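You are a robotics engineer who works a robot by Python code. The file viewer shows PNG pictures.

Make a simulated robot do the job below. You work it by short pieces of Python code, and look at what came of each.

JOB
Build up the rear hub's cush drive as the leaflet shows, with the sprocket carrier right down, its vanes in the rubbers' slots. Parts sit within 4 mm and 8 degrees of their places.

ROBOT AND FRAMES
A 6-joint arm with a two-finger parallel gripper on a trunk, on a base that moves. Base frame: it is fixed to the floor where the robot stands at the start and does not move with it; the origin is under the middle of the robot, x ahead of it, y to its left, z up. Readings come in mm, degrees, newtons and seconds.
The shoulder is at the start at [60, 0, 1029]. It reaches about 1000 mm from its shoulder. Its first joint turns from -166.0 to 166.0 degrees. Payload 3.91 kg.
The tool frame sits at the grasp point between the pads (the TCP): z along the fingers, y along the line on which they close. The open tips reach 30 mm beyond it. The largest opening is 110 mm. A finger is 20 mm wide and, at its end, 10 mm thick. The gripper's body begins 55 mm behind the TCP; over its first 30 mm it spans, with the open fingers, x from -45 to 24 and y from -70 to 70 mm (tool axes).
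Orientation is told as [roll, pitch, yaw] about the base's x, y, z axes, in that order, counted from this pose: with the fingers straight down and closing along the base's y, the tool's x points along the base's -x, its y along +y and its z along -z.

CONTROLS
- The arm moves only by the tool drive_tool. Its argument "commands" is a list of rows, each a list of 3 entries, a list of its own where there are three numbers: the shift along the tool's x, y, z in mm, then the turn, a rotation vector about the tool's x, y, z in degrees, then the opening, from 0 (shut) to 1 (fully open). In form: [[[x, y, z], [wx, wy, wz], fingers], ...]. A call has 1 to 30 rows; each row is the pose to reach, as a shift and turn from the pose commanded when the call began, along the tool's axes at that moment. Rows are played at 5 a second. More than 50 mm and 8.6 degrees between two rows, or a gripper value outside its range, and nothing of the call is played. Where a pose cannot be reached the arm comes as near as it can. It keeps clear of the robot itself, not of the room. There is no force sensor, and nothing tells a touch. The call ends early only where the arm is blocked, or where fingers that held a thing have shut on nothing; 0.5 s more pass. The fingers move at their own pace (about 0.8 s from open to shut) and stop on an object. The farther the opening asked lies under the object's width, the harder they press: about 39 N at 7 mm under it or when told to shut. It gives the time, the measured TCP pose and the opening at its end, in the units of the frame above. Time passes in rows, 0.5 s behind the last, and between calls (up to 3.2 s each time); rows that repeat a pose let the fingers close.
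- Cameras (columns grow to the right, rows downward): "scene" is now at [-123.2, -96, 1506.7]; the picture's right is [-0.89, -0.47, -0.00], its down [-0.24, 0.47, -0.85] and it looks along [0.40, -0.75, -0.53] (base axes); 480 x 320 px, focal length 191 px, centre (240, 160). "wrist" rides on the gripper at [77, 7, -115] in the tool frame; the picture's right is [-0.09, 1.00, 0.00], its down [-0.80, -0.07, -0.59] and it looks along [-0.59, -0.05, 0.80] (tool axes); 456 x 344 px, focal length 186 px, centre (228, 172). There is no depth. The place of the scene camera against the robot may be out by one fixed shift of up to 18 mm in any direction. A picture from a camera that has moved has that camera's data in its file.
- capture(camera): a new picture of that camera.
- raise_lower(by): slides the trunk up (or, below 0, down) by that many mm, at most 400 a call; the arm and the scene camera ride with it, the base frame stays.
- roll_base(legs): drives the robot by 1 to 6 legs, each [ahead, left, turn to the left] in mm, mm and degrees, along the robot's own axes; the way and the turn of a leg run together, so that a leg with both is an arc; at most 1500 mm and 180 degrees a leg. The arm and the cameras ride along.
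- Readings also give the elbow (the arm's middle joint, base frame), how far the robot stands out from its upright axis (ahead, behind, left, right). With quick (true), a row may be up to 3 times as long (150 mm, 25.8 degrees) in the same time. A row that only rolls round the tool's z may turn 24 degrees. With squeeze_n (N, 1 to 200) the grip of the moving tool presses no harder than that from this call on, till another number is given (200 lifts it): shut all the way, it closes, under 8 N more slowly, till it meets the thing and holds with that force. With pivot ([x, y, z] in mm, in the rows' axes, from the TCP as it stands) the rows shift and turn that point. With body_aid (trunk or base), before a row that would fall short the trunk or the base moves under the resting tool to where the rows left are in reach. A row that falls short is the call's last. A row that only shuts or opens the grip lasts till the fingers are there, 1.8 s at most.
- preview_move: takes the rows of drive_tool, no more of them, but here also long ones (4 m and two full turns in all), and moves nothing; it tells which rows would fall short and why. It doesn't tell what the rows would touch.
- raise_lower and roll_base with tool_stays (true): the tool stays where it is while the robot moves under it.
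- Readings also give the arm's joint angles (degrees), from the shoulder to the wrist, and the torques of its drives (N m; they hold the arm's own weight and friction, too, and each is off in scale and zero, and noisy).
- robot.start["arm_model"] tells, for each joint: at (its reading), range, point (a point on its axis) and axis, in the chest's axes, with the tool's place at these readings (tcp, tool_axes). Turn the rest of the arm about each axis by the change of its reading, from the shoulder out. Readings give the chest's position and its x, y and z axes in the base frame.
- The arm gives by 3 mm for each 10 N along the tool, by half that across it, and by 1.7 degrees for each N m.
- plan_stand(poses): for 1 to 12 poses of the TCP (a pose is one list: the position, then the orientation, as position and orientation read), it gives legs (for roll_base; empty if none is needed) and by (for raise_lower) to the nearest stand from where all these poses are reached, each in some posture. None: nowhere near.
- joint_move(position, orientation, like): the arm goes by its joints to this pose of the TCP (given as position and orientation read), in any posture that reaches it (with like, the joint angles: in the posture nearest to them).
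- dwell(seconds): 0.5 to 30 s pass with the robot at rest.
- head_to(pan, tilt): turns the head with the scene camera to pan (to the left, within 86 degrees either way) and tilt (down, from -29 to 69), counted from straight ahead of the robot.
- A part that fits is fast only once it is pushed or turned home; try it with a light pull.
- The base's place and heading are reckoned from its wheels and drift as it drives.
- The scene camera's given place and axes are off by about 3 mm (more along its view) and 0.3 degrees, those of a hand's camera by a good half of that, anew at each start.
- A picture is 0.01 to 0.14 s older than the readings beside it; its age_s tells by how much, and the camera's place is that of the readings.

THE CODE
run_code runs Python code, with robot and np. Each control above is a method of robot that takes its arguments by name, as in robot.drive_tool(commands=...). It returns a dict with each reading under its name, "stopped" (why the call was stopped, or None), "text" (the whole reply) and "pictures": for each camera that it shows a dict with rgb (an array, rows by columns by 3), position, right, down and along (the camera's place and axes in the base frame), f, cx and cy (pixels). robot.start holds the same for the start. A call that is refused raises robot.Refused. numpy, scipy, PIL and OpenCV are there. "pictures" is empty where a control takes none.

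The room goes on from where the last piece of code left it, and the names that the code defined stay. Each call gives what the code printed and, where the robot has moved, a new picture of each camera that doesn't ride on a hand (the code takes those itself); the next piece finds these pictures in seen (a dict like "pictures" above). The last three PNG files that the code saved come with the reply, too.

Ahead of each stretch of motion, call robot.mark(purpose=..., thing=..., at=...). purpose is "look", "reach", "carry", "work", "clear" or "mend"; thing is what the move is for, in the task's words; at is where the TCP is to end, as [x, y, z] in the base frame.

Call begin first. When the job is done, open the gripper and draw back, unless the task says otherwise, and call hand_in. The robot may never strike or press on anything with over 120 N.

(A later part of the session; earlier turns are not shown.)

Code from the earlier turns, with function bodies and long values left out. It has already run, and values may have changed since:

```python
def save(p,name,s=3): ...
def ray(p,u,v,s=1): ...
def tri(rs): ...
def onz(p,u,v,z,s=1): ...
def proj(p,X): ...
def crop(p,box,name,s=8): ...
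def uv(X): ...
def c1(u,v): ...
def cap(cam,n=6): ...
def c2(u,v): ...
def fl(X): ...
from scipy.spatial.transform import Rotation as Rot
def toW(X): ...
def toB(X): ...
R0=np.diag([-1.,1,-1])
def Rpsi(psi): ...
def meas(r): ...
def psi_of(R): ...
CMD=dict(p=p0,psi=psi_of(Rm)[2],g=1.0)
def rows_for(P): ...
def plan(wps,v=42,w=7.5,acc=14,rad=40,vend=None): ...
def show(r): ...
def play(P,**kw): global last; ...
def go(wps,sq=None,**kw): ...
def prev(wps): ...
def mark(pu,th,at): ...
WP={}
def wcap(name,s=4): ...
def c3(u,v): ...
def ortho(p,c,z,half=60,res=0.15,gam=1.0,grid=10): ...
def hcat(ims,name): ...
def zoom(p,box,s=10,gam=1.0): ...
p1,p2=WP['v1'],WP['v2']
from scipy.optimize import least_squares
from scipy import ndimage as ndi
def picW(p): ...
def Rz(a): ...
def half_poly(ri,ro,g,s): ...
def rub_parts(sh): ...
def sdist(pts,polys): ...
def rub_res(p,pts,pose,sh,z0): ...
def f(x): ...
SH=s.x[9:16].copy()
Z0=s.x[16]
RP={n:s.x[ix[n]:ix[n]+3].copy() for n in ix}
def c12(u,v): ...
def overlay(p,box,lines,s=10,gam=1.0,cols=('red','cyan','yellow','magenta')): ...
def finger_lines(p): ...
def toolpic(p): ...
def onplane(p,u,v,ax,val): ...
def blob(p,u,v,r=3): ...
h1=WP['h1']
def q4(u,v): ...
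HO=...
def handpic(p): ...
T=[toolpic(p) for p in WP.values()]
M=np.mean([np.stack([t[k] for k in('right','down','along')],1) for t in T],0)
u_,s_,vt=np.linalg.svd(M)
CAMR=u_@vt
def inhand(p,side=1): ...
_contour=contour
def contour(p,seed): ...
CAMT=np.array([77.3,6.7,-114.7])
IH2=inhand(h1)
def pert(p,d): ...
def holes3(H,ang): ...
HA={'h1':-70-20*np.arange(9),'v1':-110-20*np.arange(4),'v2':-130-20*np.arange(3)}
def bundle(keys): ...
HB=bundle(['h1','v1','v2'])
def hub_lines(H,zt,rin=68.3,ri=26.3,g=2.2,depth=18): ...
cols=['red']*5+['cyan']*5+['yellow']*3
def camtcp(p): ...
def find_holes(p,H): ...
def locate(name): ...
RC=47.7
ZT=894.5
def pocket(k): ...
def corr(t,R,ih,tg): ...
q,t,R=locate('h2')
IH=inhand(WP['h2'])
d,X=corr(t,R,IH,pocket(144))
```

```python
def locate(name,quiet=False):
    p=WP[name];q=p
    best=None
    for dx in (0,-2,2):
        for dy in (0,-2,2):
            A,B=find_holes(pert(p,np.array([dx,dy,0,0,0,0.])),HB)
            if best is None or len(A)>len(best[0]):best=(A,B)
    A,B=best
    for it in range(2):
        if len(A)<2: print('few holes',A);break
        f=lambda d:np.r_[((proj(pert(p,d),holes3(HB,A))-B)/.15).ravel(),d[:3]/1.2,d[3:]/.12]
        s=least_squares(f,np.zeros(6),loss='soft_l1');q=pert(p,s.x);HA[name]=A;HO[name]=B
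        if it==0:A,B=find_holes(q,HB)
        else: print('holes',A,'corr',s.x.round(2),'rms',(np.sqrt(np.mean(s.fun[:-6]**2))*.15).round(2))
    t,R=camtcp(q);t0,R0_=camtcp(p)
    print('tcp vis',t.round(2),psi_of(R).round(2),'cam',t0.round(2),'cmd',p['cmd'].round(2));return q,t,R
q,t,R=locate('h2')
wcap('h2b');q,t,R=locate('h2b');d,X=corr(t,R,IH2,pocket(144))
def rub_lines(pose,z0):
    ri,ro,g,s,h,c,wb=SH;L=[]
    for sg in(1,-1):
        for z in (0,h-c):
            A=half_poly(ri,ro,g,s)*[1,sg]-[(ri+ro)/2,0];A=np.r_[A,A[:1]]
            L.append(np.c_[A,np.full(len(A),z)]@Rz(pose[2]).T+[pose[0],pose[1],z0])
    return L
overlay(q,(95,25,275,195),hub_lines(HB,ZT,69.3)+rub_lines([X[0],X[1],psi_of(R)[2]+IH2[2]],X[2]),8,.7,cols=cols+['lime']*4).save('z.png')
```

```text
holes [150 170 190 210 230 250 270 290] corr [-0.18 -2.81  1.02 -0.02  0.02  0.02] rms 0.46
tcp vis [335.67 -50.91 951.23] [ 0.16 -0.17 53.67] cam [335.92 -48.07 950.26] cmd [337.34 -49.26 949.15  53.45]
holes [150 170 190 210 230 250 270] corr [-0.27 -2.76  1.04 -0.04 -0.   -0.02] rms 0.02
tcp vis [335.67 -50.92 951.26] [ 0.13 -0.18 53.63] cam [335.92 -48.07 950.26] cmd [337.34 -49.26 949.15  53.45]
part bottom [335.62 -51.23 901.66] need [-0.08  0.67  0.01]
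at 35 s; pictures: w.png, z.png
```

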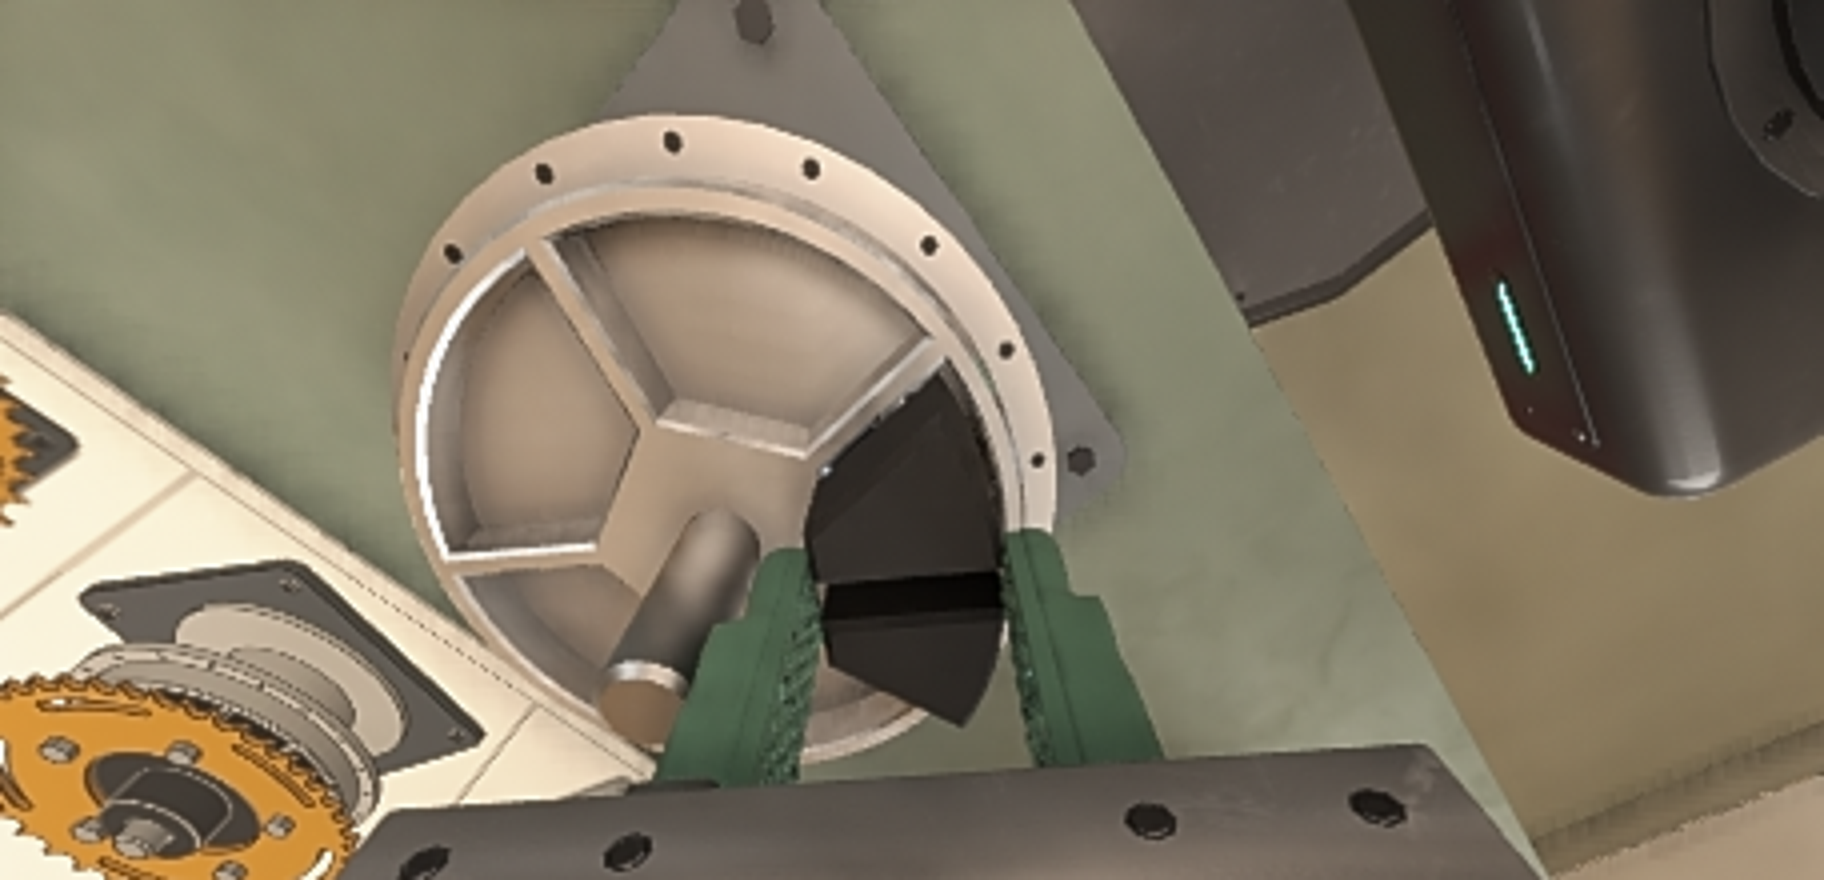

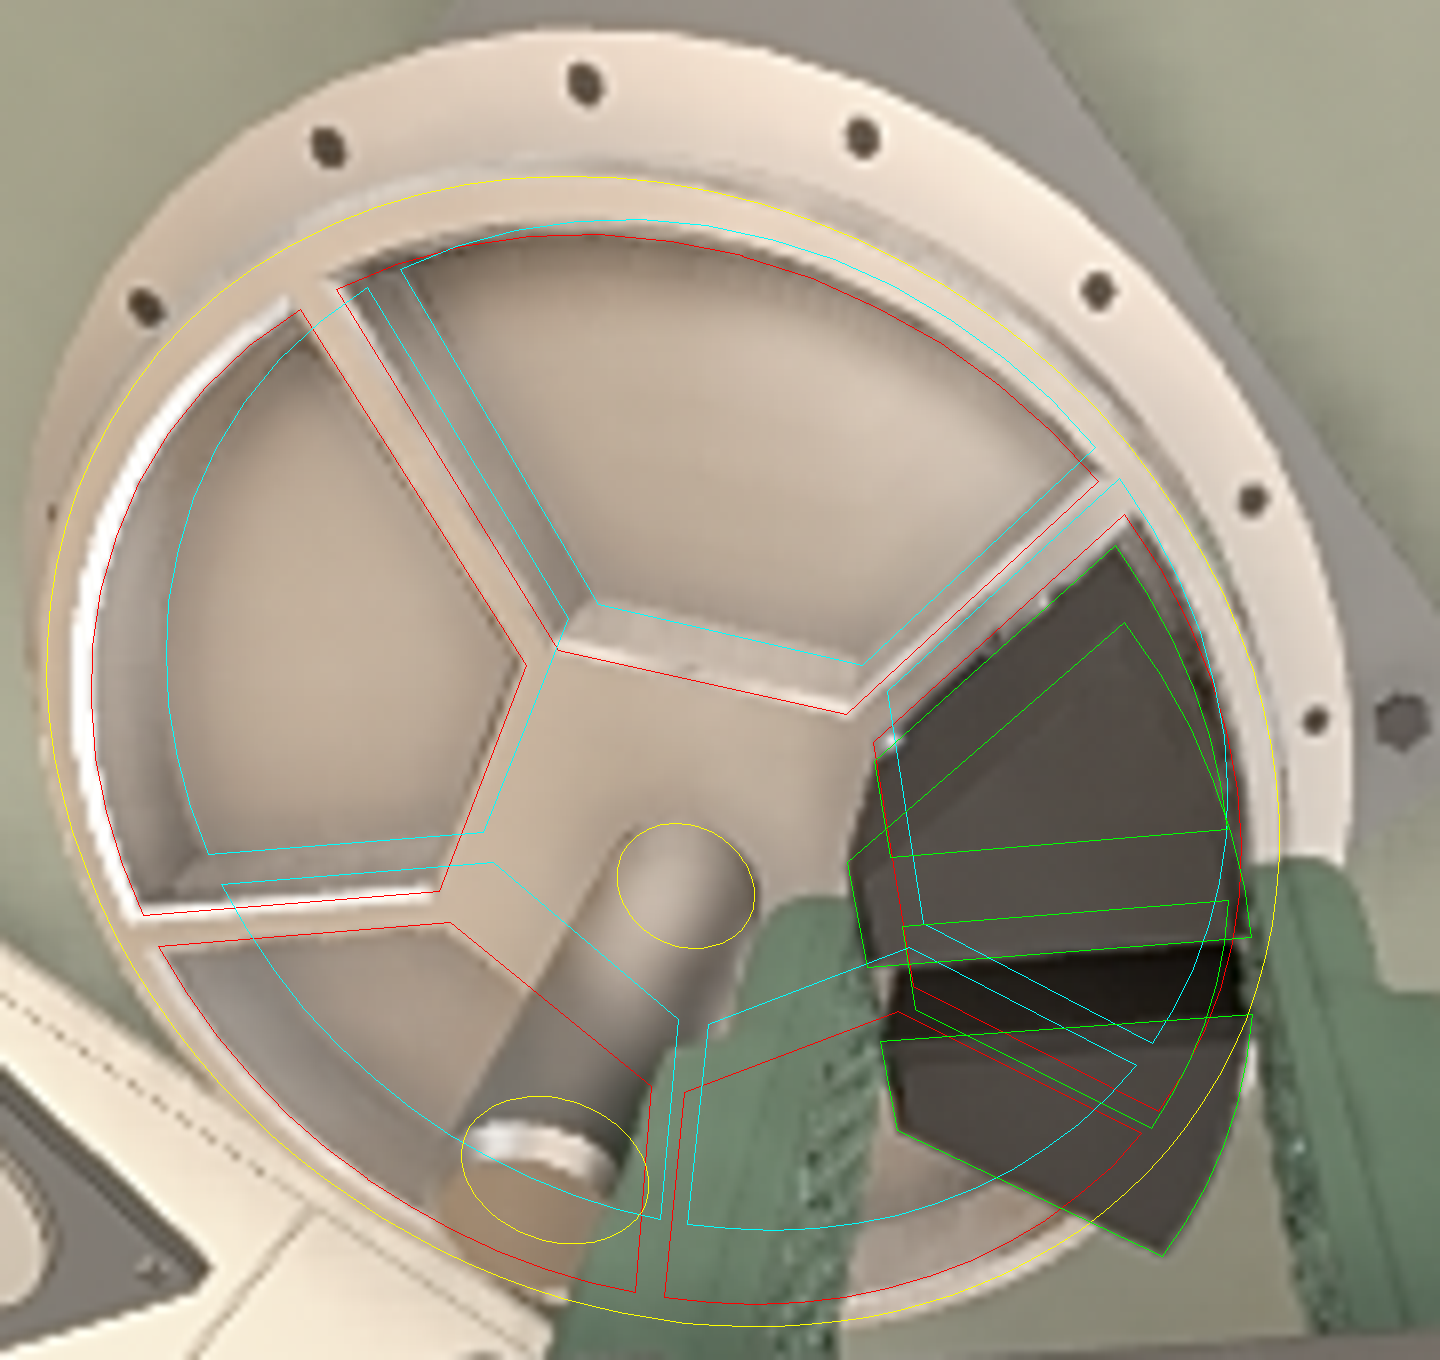

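```python
ZF=876.5
x,y,z,ps=CMD['p'][0]+d[0],CMD['p'][1]+d[1],CMD['p'][2]+ZF-X[2],CMD['psi']+d[2]
z1=CMD['p'][2]
play([[x,y,z1-4,ps,.27],[x,y,z1-10,ps,.27],[x,y,z1-17,ps,.27],[x,y,z+2,ps,.27],[x,y,z-2,ps,.27]])
wcap('h3');q,t,R=locate('h3');d,X=corr(t,R,IH2,pocket(144))
overlay(q,(80,25,285,200),hub_lines(HB,ZT,69.3)[:5]+rub_lines(pocket(144),ZF),8,.7,cols=['red']*5+['lime']*4).save('z.png')
```

```text
t 36.1 pos [335.6 -47.4 926.2] rpy [ 0.2 -0.5 53.6] err [-1.6  1.2  4.2] w 38.8 stopped None
  q [-3.1, 19.8, 0.0, 123.6, 0.9, 36.4, -51.2] tau [0.88, -7.76, -1.39, -1.71, 0.07, 0.15, -0.17] trunk [-444.0, 96.0] [474.4, -1240.5, 122.8]
   {"joints allow a turn about the tool's z of": [220.0, -120.0]}
holes [150 170 190 210 230 250 270] corr [-0.31 -0.22 -0.11 -0.01  0.03 -0.  ] rms 0.12
tcp vis [335.87 -49.69 926.48] [ 0.18 -0.6  53.6 ] cam [336.22 -49.45 926.62] cmd [337.26 -48.59 921.99  53.47]
part bottom [335.99 -49.68 876.87] need [-0.45 -0.88  0.05]
at 36 s; pictures: scene, w.png, z.png
```

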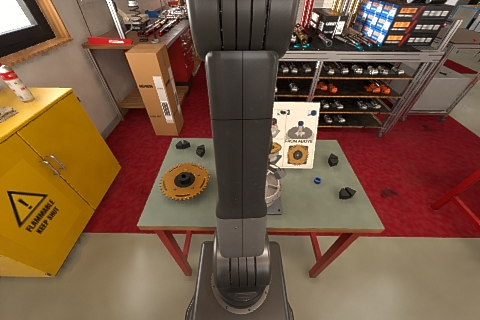

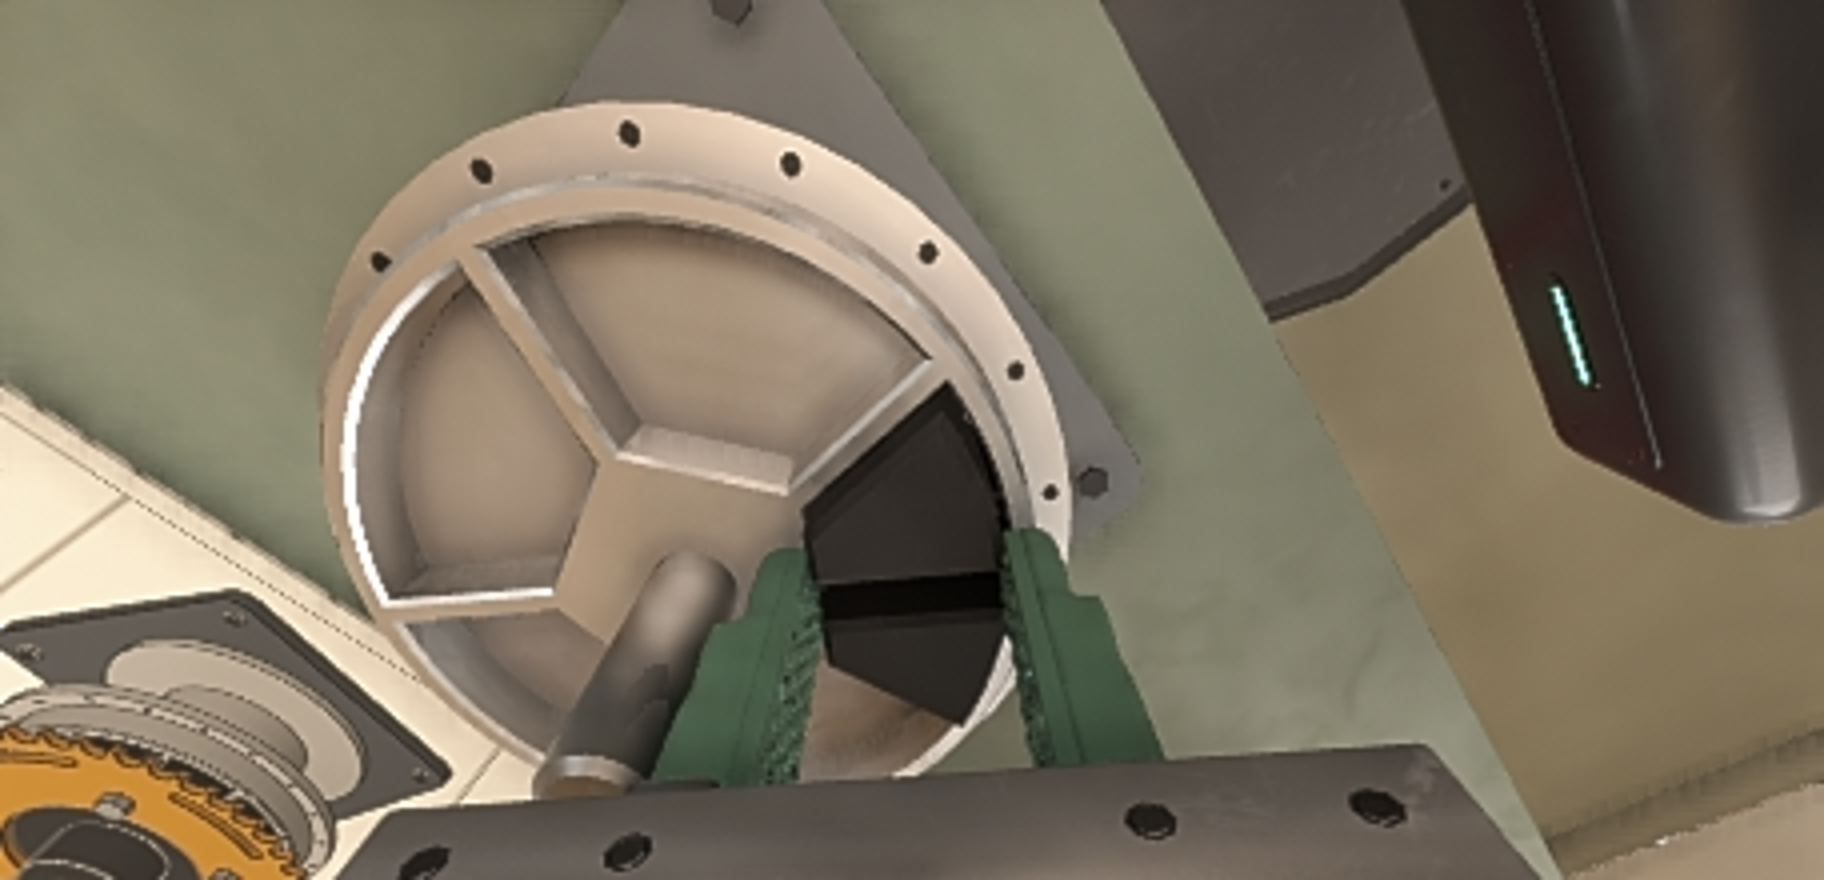

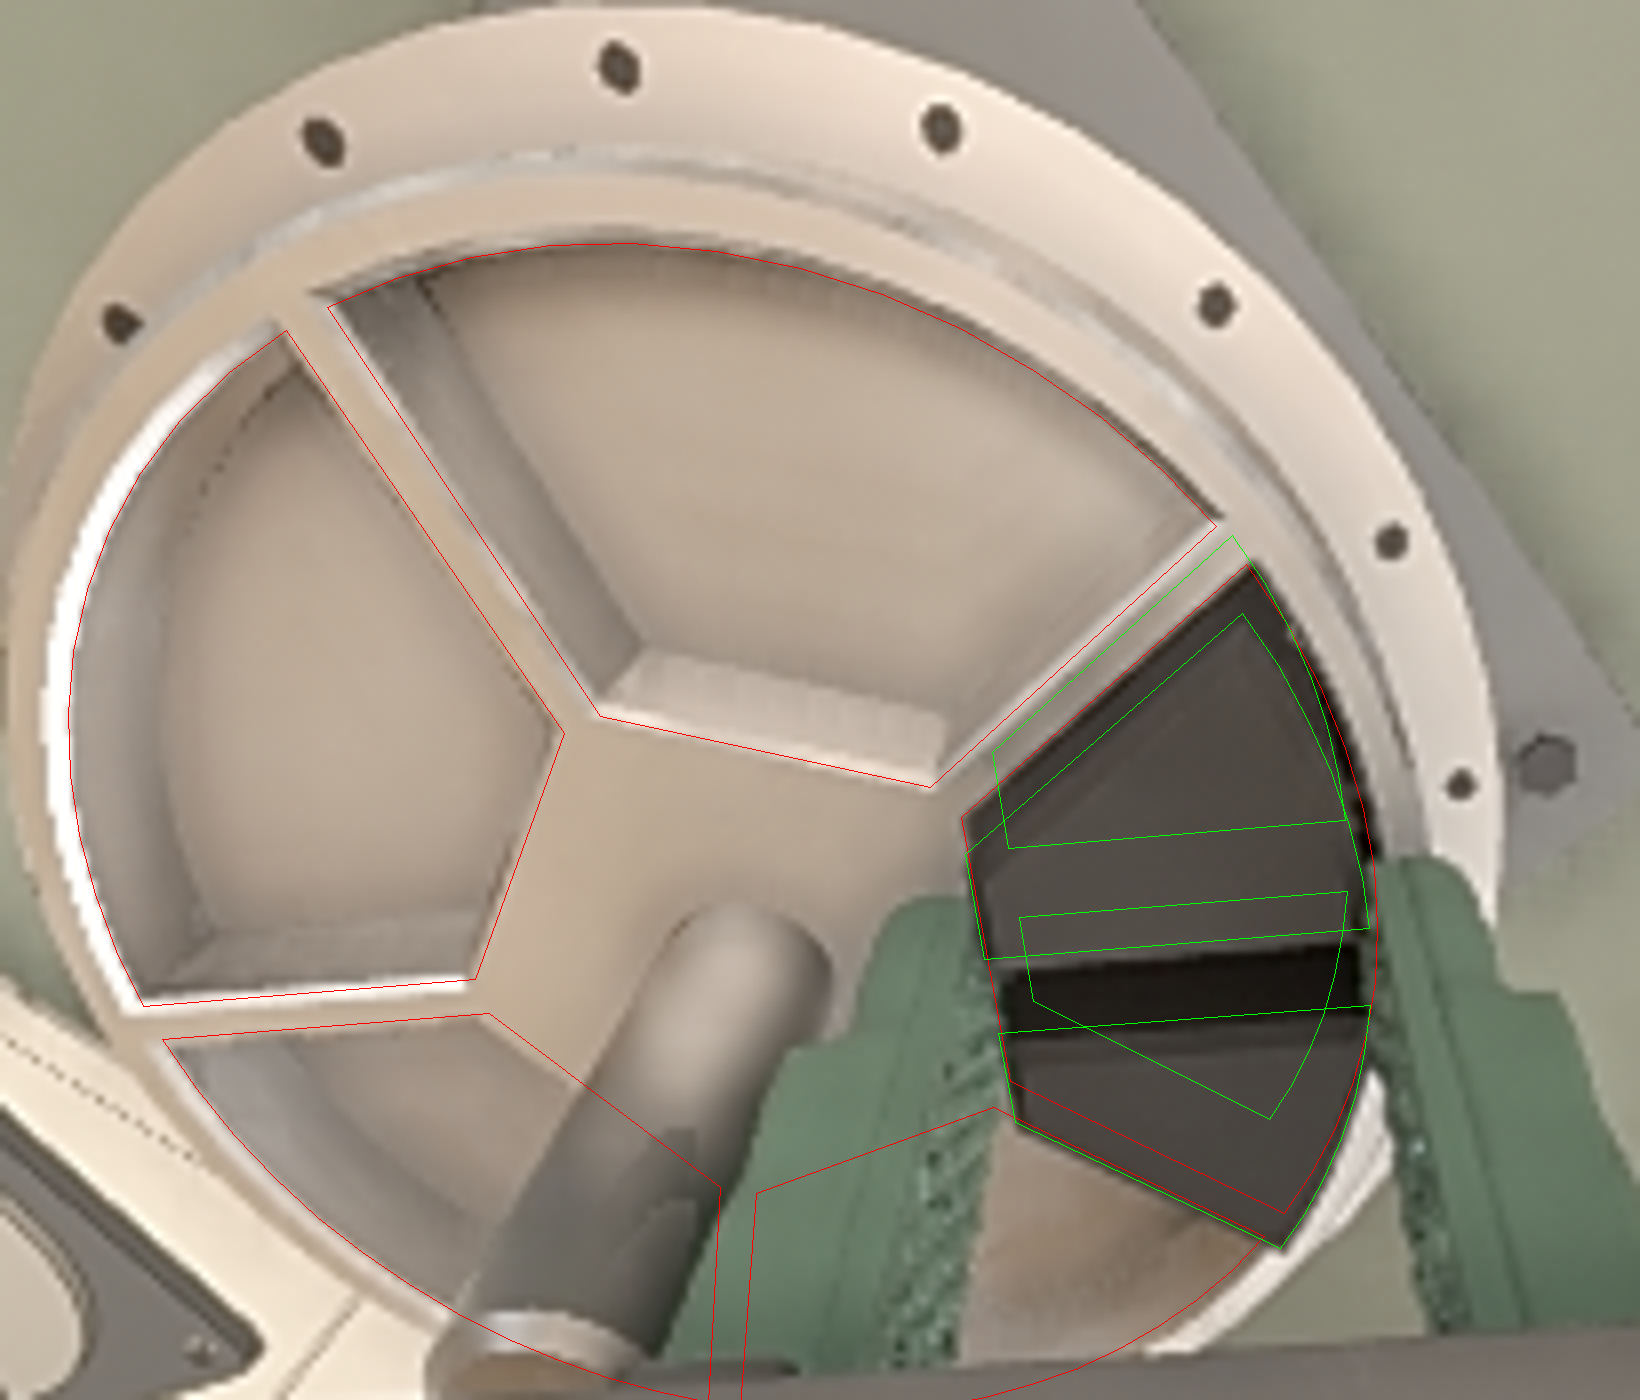

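```python
def zz(box,s,u,v):return (box[0]+(u+.5)/s-.5,box[1]+(v+.5)/s-.5)
q3=q;q2,_,_=locate('h2b')
print('floor',tri([ray(q3,*zz((80,25),8,947,713)),ray(p1,*c12(1040,572)),ray(q2,*zz((95,25),8,858,665))]))
print('top',tri([ray(q3,*zz((80,25),8,930,790)),ray(p1,*c12(1112,667)),ray(q2,*zz((95,25),8,847,717))]))
hcat([ortho(q3,(374,-100),876.5,60,.15,grid=5),ortho(q3,(374,-100),895.5,60,.15,grid=5)],'o.png')
```

```text
holes [150 170 190 210 230 250 270] corr [-0.27 -2.76  1.04 -0.04 -0.   -0.02] rms 0.02
tcp vis [335.67 -50.92 951.26] [ 0.13 -0.18 53.63] cam [335.92 -48.07 950.26] cmd [337.34 -49.26 949.15  53.45]
floor (array([341.3, -82.1, 879.4]), [0.3, 1.3, 1.2])
top (array([342.7, -80.8, 895.3]), [0.2, 0.3, 0.1])
at 36 s; pictures: o.png
```

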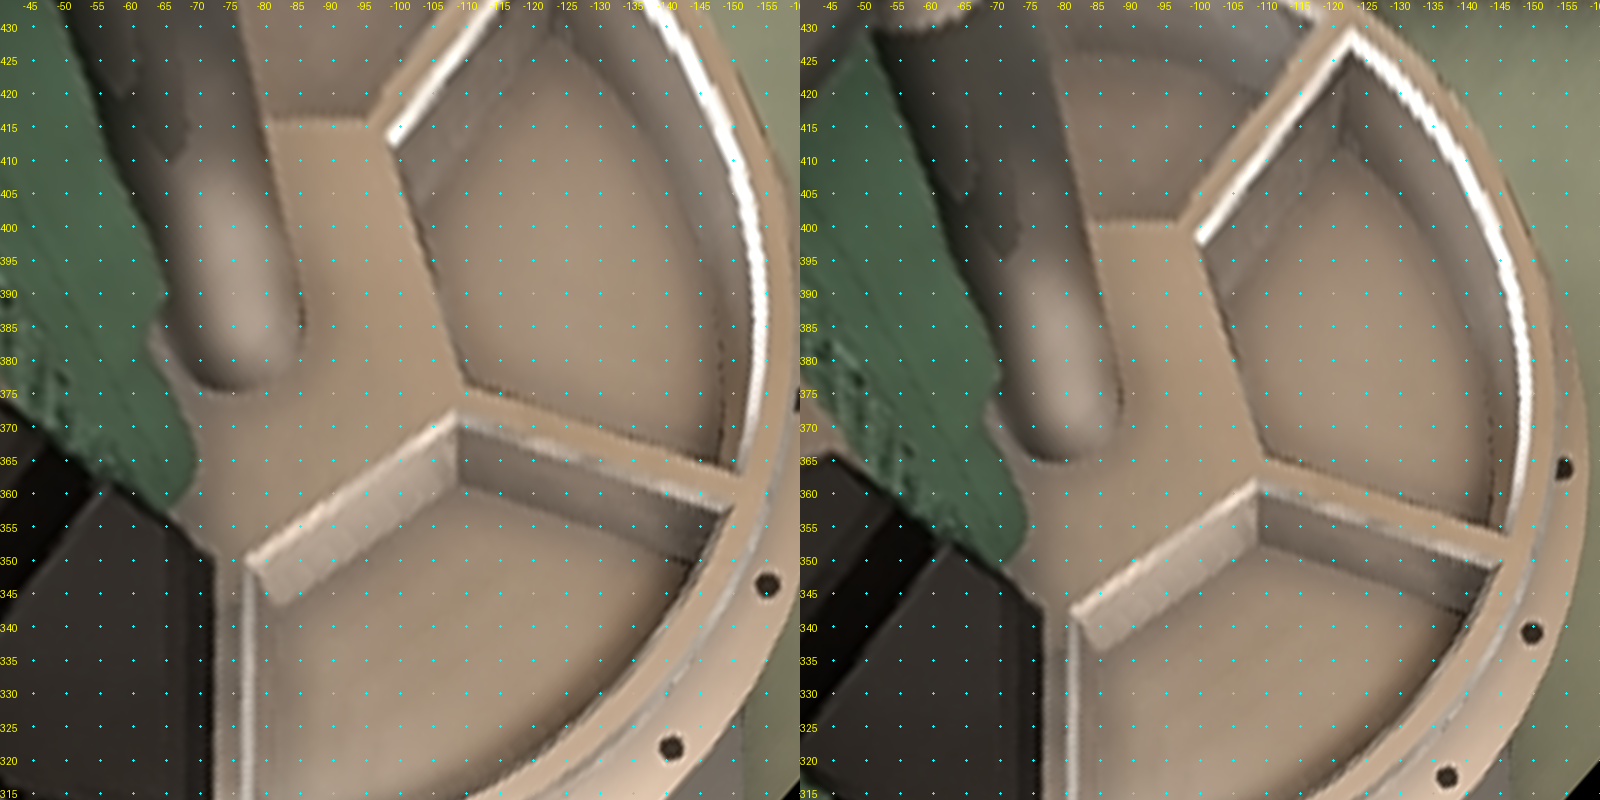

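```python
ZT=895.3;ZF=877.0
def release_and_go(k,nxt,thing,via=None):
    x,y,z=CMD['p'];ps=CMD['psi'];a=np.radians(HB[3]+k);o=np.array([np.cos(a),np.sin(a)])
    x1,y1=np.array([x,y])+0.7*o;x2,y2=np.array([x,y])+3*o
    mark("clear","seated rubber",[x2,y2,1003])
    play([[x,y,z+3,ps,.41],[x,y,z+3,ps,.41],[x1,y1,z+3.5,ps,.41],[x1,y1,z+8,ps,.41],[x1,y1,z+22,ps,.41],[x2,y2,z+50,ps,.41],[x2,y2,1003,ps,.41]])
release_and_go(144,None,None)
wcap('h4');q,t,R=locate('h4')
overlay(q,(110,15,285,180),hub_lines(HB,ZT,69.3)[:5]+rub_lines(pocket(144),ZF)[1::2],8,.7,cols=['red']*5+['lime']*4).save('z.png')
```

```text
t 38.6 pos [ 335.8  -47.7 1003.9] rpy [-0.2 -0.1 53.6] err [ 0.9 -0.9  0.9] w 44.8 stopped None
  q [-3.4, 7.7, 0.0, 118.3, 0.1, 53.8, -50.3] tau [0.81, -7.43, -1.45, -5.33, -0.4, 0.43, -0.18] trunk [-444.0, 96.0] [474.4, -1240.5, 122.8]
   {"joints allow a turn about the tool's z of": [220.0, -120.0]}
holes [110 130 150 170 190 210 230 250 270 290] corr [-0.17 -2.    0.67 -0.04  0.02  0.03] rms 0.19
tcp vis [ 334.38  -50.08 1004.26] [-0.1  -0.2  53.61] cam [ 334.63  -48.02 1003.65] cmd [ 334.85  -46.81 1003.     53.47]
at 39 s; pictures: scene, w.png, z.png
```

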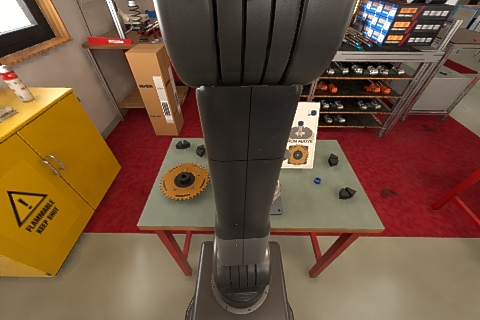

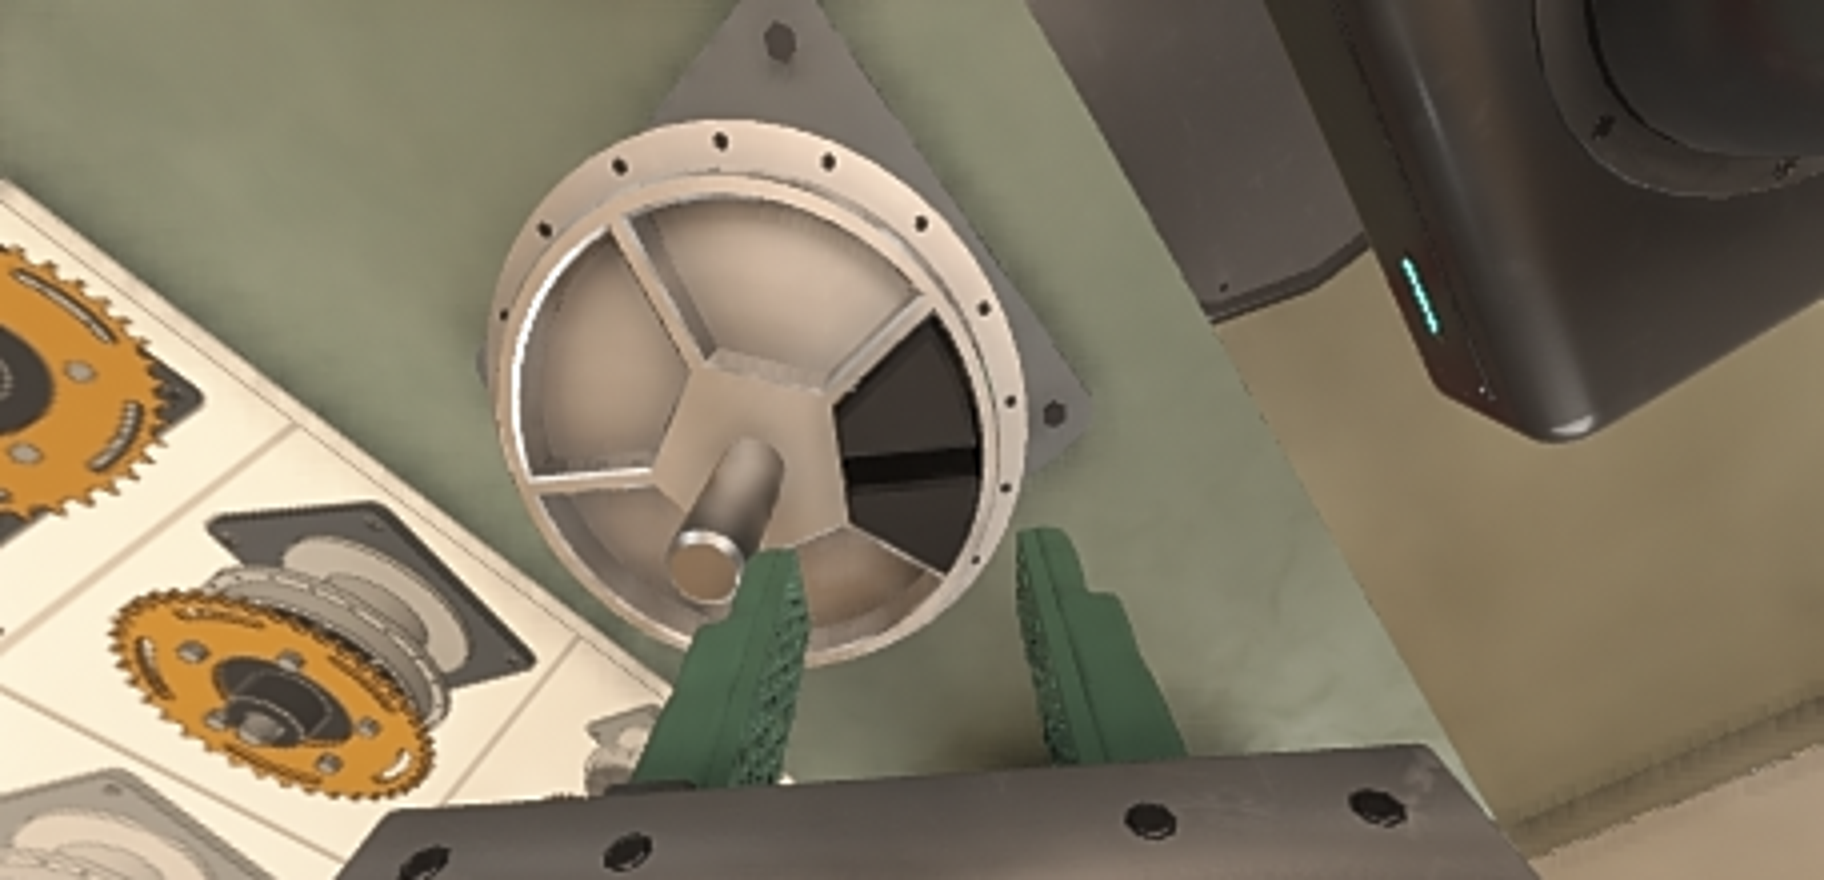

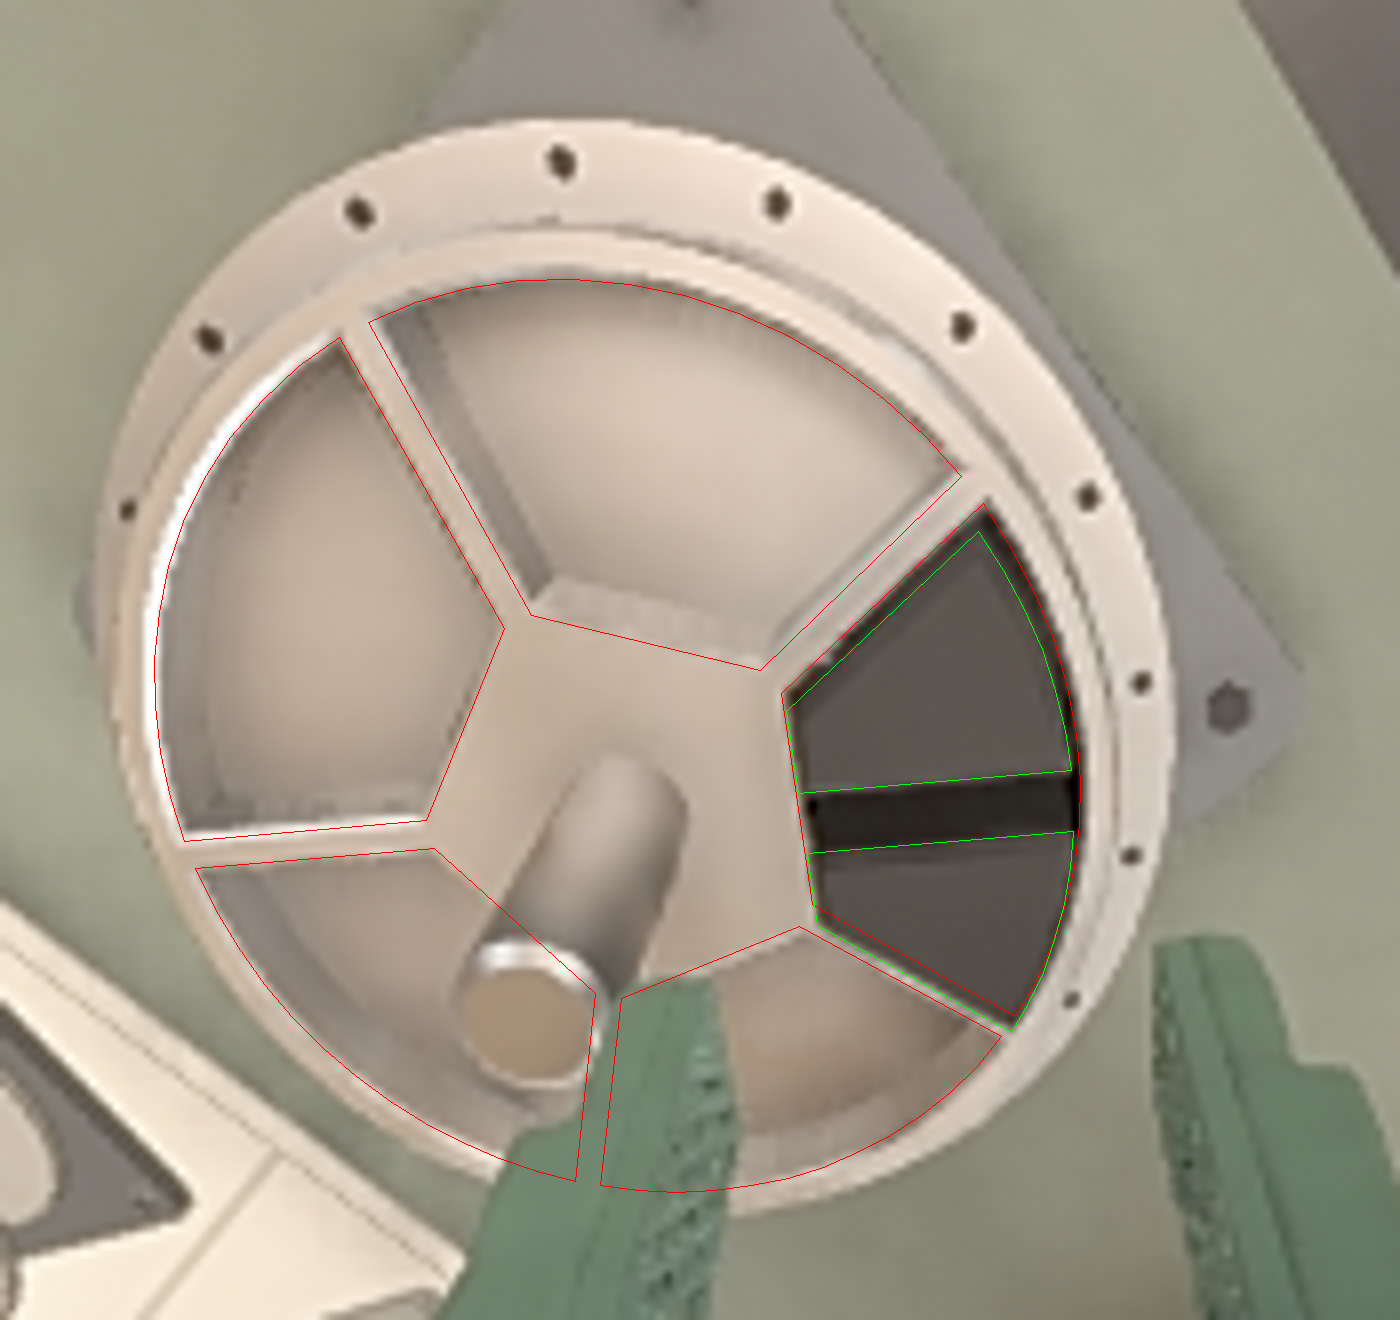

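```python
def fit_rub(p,x0):
    a=np.radians(x0[2]+90);c=contour(p,[x0[0]+12*np.cos(a),x0[1]+12*np.sin(a),825])
    x0=np.r_[x0,Z0]
    s=least_squares(lambda x:rub_res(p,c,x,SH,Z0),x0[:3],bounds=(x0[:3]-30,x0[:3]+30),loss='soft_l1',f_scale=.3)
    x0[:3]=s.x
    s2=least_squares(lambda x:rub_res(p,c,x[:3],SH,x[3]),x0,bounds=(x0-10,x0+10),loss='cauchy',f_scale=.4)
    print('rubber',s.x.round(2),np.median(abs(s.fun)).round(2),'free z',s2.x.round(2),np.median(abs(s2.fun)).round(2),'cam tcp',camtcp(p)[0].round(1),'cmd',p['cmd'].round(1))
    return s.x
x,y,ph=RP['b'];ps=ph+270
mark("reach","second rubber",[x,y,851])
go([[345,-170,1003,70,.55],[x,y,915,ps,.58],[x,y,885,ps,.58]],v=46,rad=60)
p=wcap('b1');RP['b']=fit_rub(p,RP['b'])
```

```text
t 42.6 pos [ 378.1 -442.   885.1] rpy [ -0.1  -0.1 106.4] err [-0.6  1.7  0.1] w 64.8 stopped None
  q [47.5, 48.3, 0.0, 79.6, 0.1, 52.2, -154.0] tau [0.99, -24.29, -1.68, -4.91, -0.43, 0.29, -0.19] trunk [-444.0, 96.0] [474.4, -1240.5, 122.8]
   {"joints allow a turn about the tool's z of": [320.0, -10.0]}
rubber [ 379.89 -445.14 -163.83] 0.1 free z [ 379.82 -444.98 -163.88  800.66] 0.1 cam tcp [ 380.1 -444.3  884.9] cmd [ 378.8 -443.8  885.   106.3]
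at 43 s; pictures: scene, w.png
```

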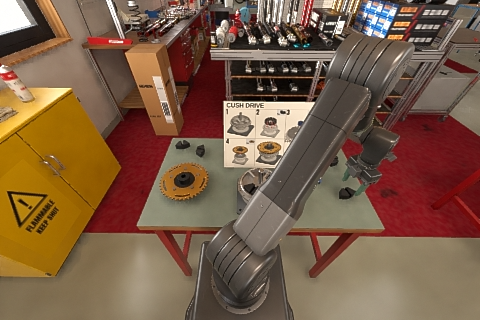

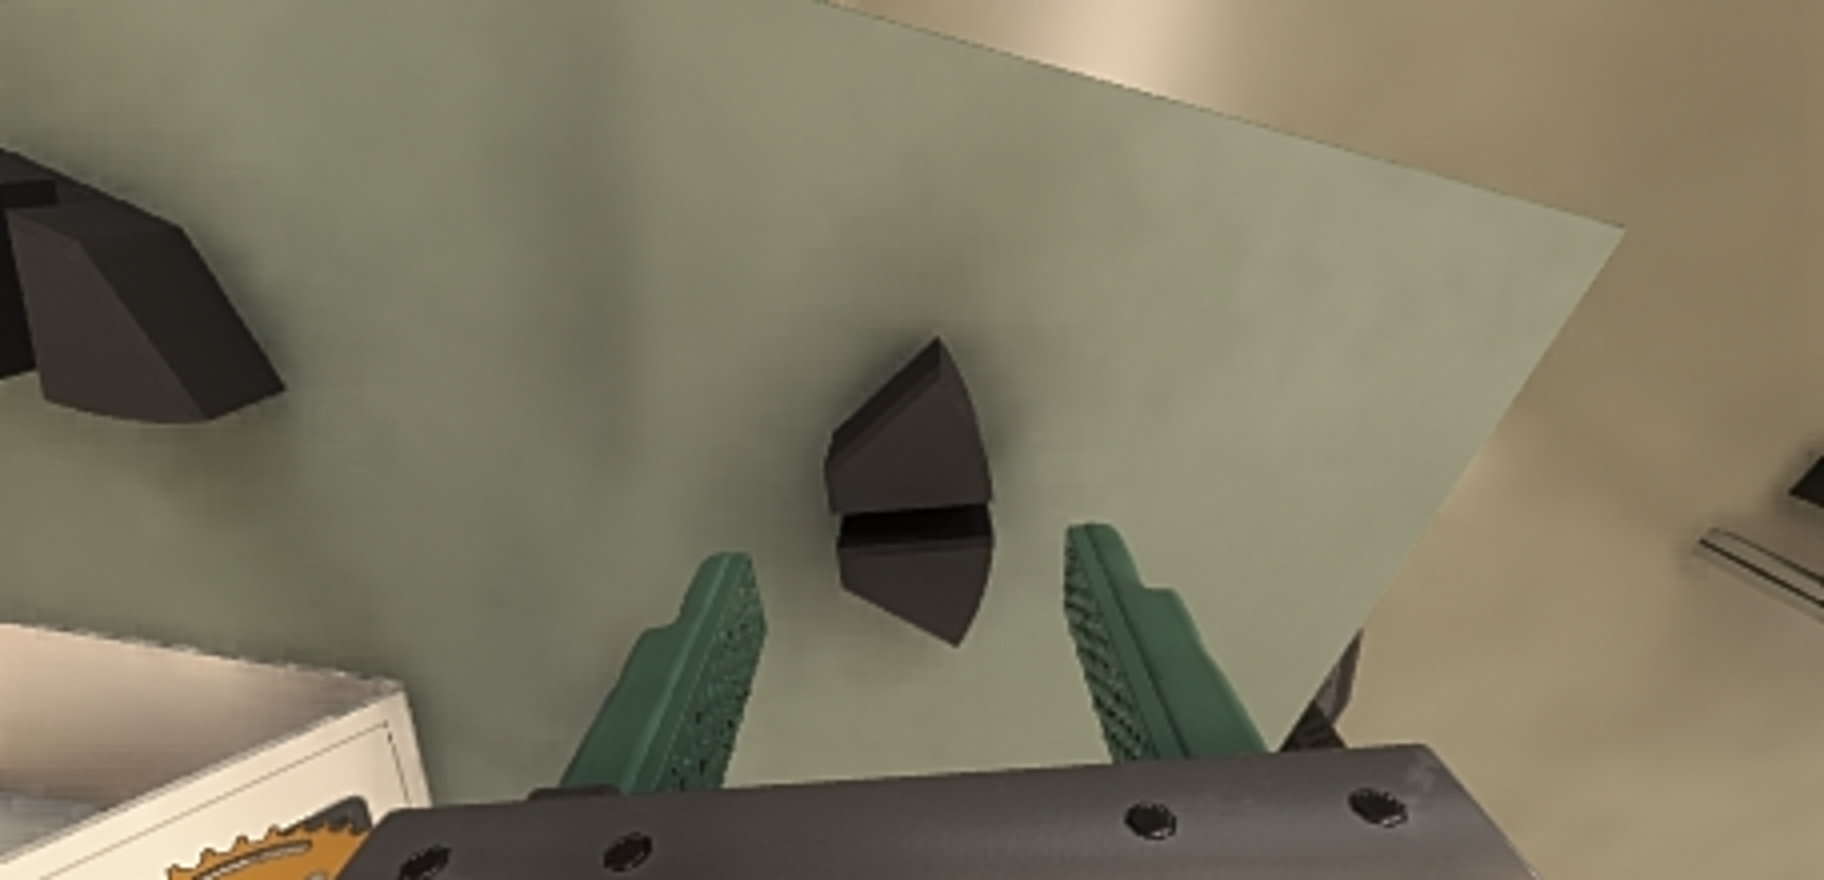

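```python
def grasp(p,pose,side,z0=None,name='g',thing='rubber'):
    t,R=camtcp(p);z0=Z0 if z0 is None else z0
    x,y=CMD['p'][:2]+pose[:2]-t[:2];z=CMD['p'][2]+z0+49.7-t[2]
    ps=CMD['psi']+(pose[2]-90*side-psi_of(R)[2]+180)%360-180
    mark("reach",thing,[x,y,z])
    P=list(plan([[x,y,z+14,ps,.52],[x,y,z,ps,0.5]],vend=8,rad=8))+[[x,y,z,ps,0.27]]
    r=play(P);assert 36<r['width']<42
    return inhand(wcap(name),side)
IH=grasp(WP['b1'],RP['b'],1,name='b2',thing='second rubber')
tg=pocket(216);mark("carry","second rubber to its hub pocket",[*tg[:2],926])
x,y,z=CMD['p']
go([[x,y,z+45,CMD['psi'],.27],[330,-190,995,122,.27],[tg[0],tg[1],995,tg[2]-90,.27],[tg[0],tg[1],966,tg[2]-90,.27]],rad=50)
wcap('b3');q,t,R=locate('b3');d,X=corr(t,R,IH,tg)
overlay(q,(95,15,285,195),hub_lines(HB,ZT,69.3)[:5]+rub_lines([X[0],X[1],psi_of(R)[2]+IH[2]],X[2]),7,.7,cols=['red']*5+['lime']*4).save('z.png')
```

```text
t 44.3 pos [ 378.5 -443.5  851.4] rpy [  0.3  -0.4 106. ] err [-0.   1.1  0.6] w 38.9 stopped None
  q [47.5, 51.9, 0.0, 79.8, 0.0, 48.7, -153.5] tau [1.24, -25.06, -1.52, -4.16, -0.41, 0.32, -0.19] trunk [-444.0, 96.0] [474.4, -1240.5, 122.8]
   {"joints allow a turn about the tool's z of": [320.0, -10.0]}
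in hand [  0.63  -0.06  90.05 -49.57] 0.95
t 47.7 pos [ 334.8 -106.4  966.5] rpy [ -0.1  -0.2 125.3] err [-0.2  0.2  0.5] w 38.9 stopped None
  q [8.8, 14.9, 0.0, 118.9, 0.3, 46.3, -134.3] tau [0.71, -9.69, -1.55, -4.65, -0.44, 0.37, -0.17] trunk [-444.0, 96.0] [474.4, -1240.5, 122.8]
   {"joints allow a turn about the tool's z of": [300.0, -30.0]}
holes [210 230 250 270 290 310 330 350] corr [-1.91 -1.43 -0.22 -0.06  0.11 -0.03] rms 0.13
tcp vis [ 333.   -108.66  967.07] [ -0.08  -0.28 125.31] cam [ 335.09 -107.13  967.29] cmd [ 335.04 -106.63  966.    125.49]
part bottom [ 332.6  -107.87  917.5 ] need [2.44 1.24 0.13]
at 48 s; pictures: scene, w.png, z.png
```

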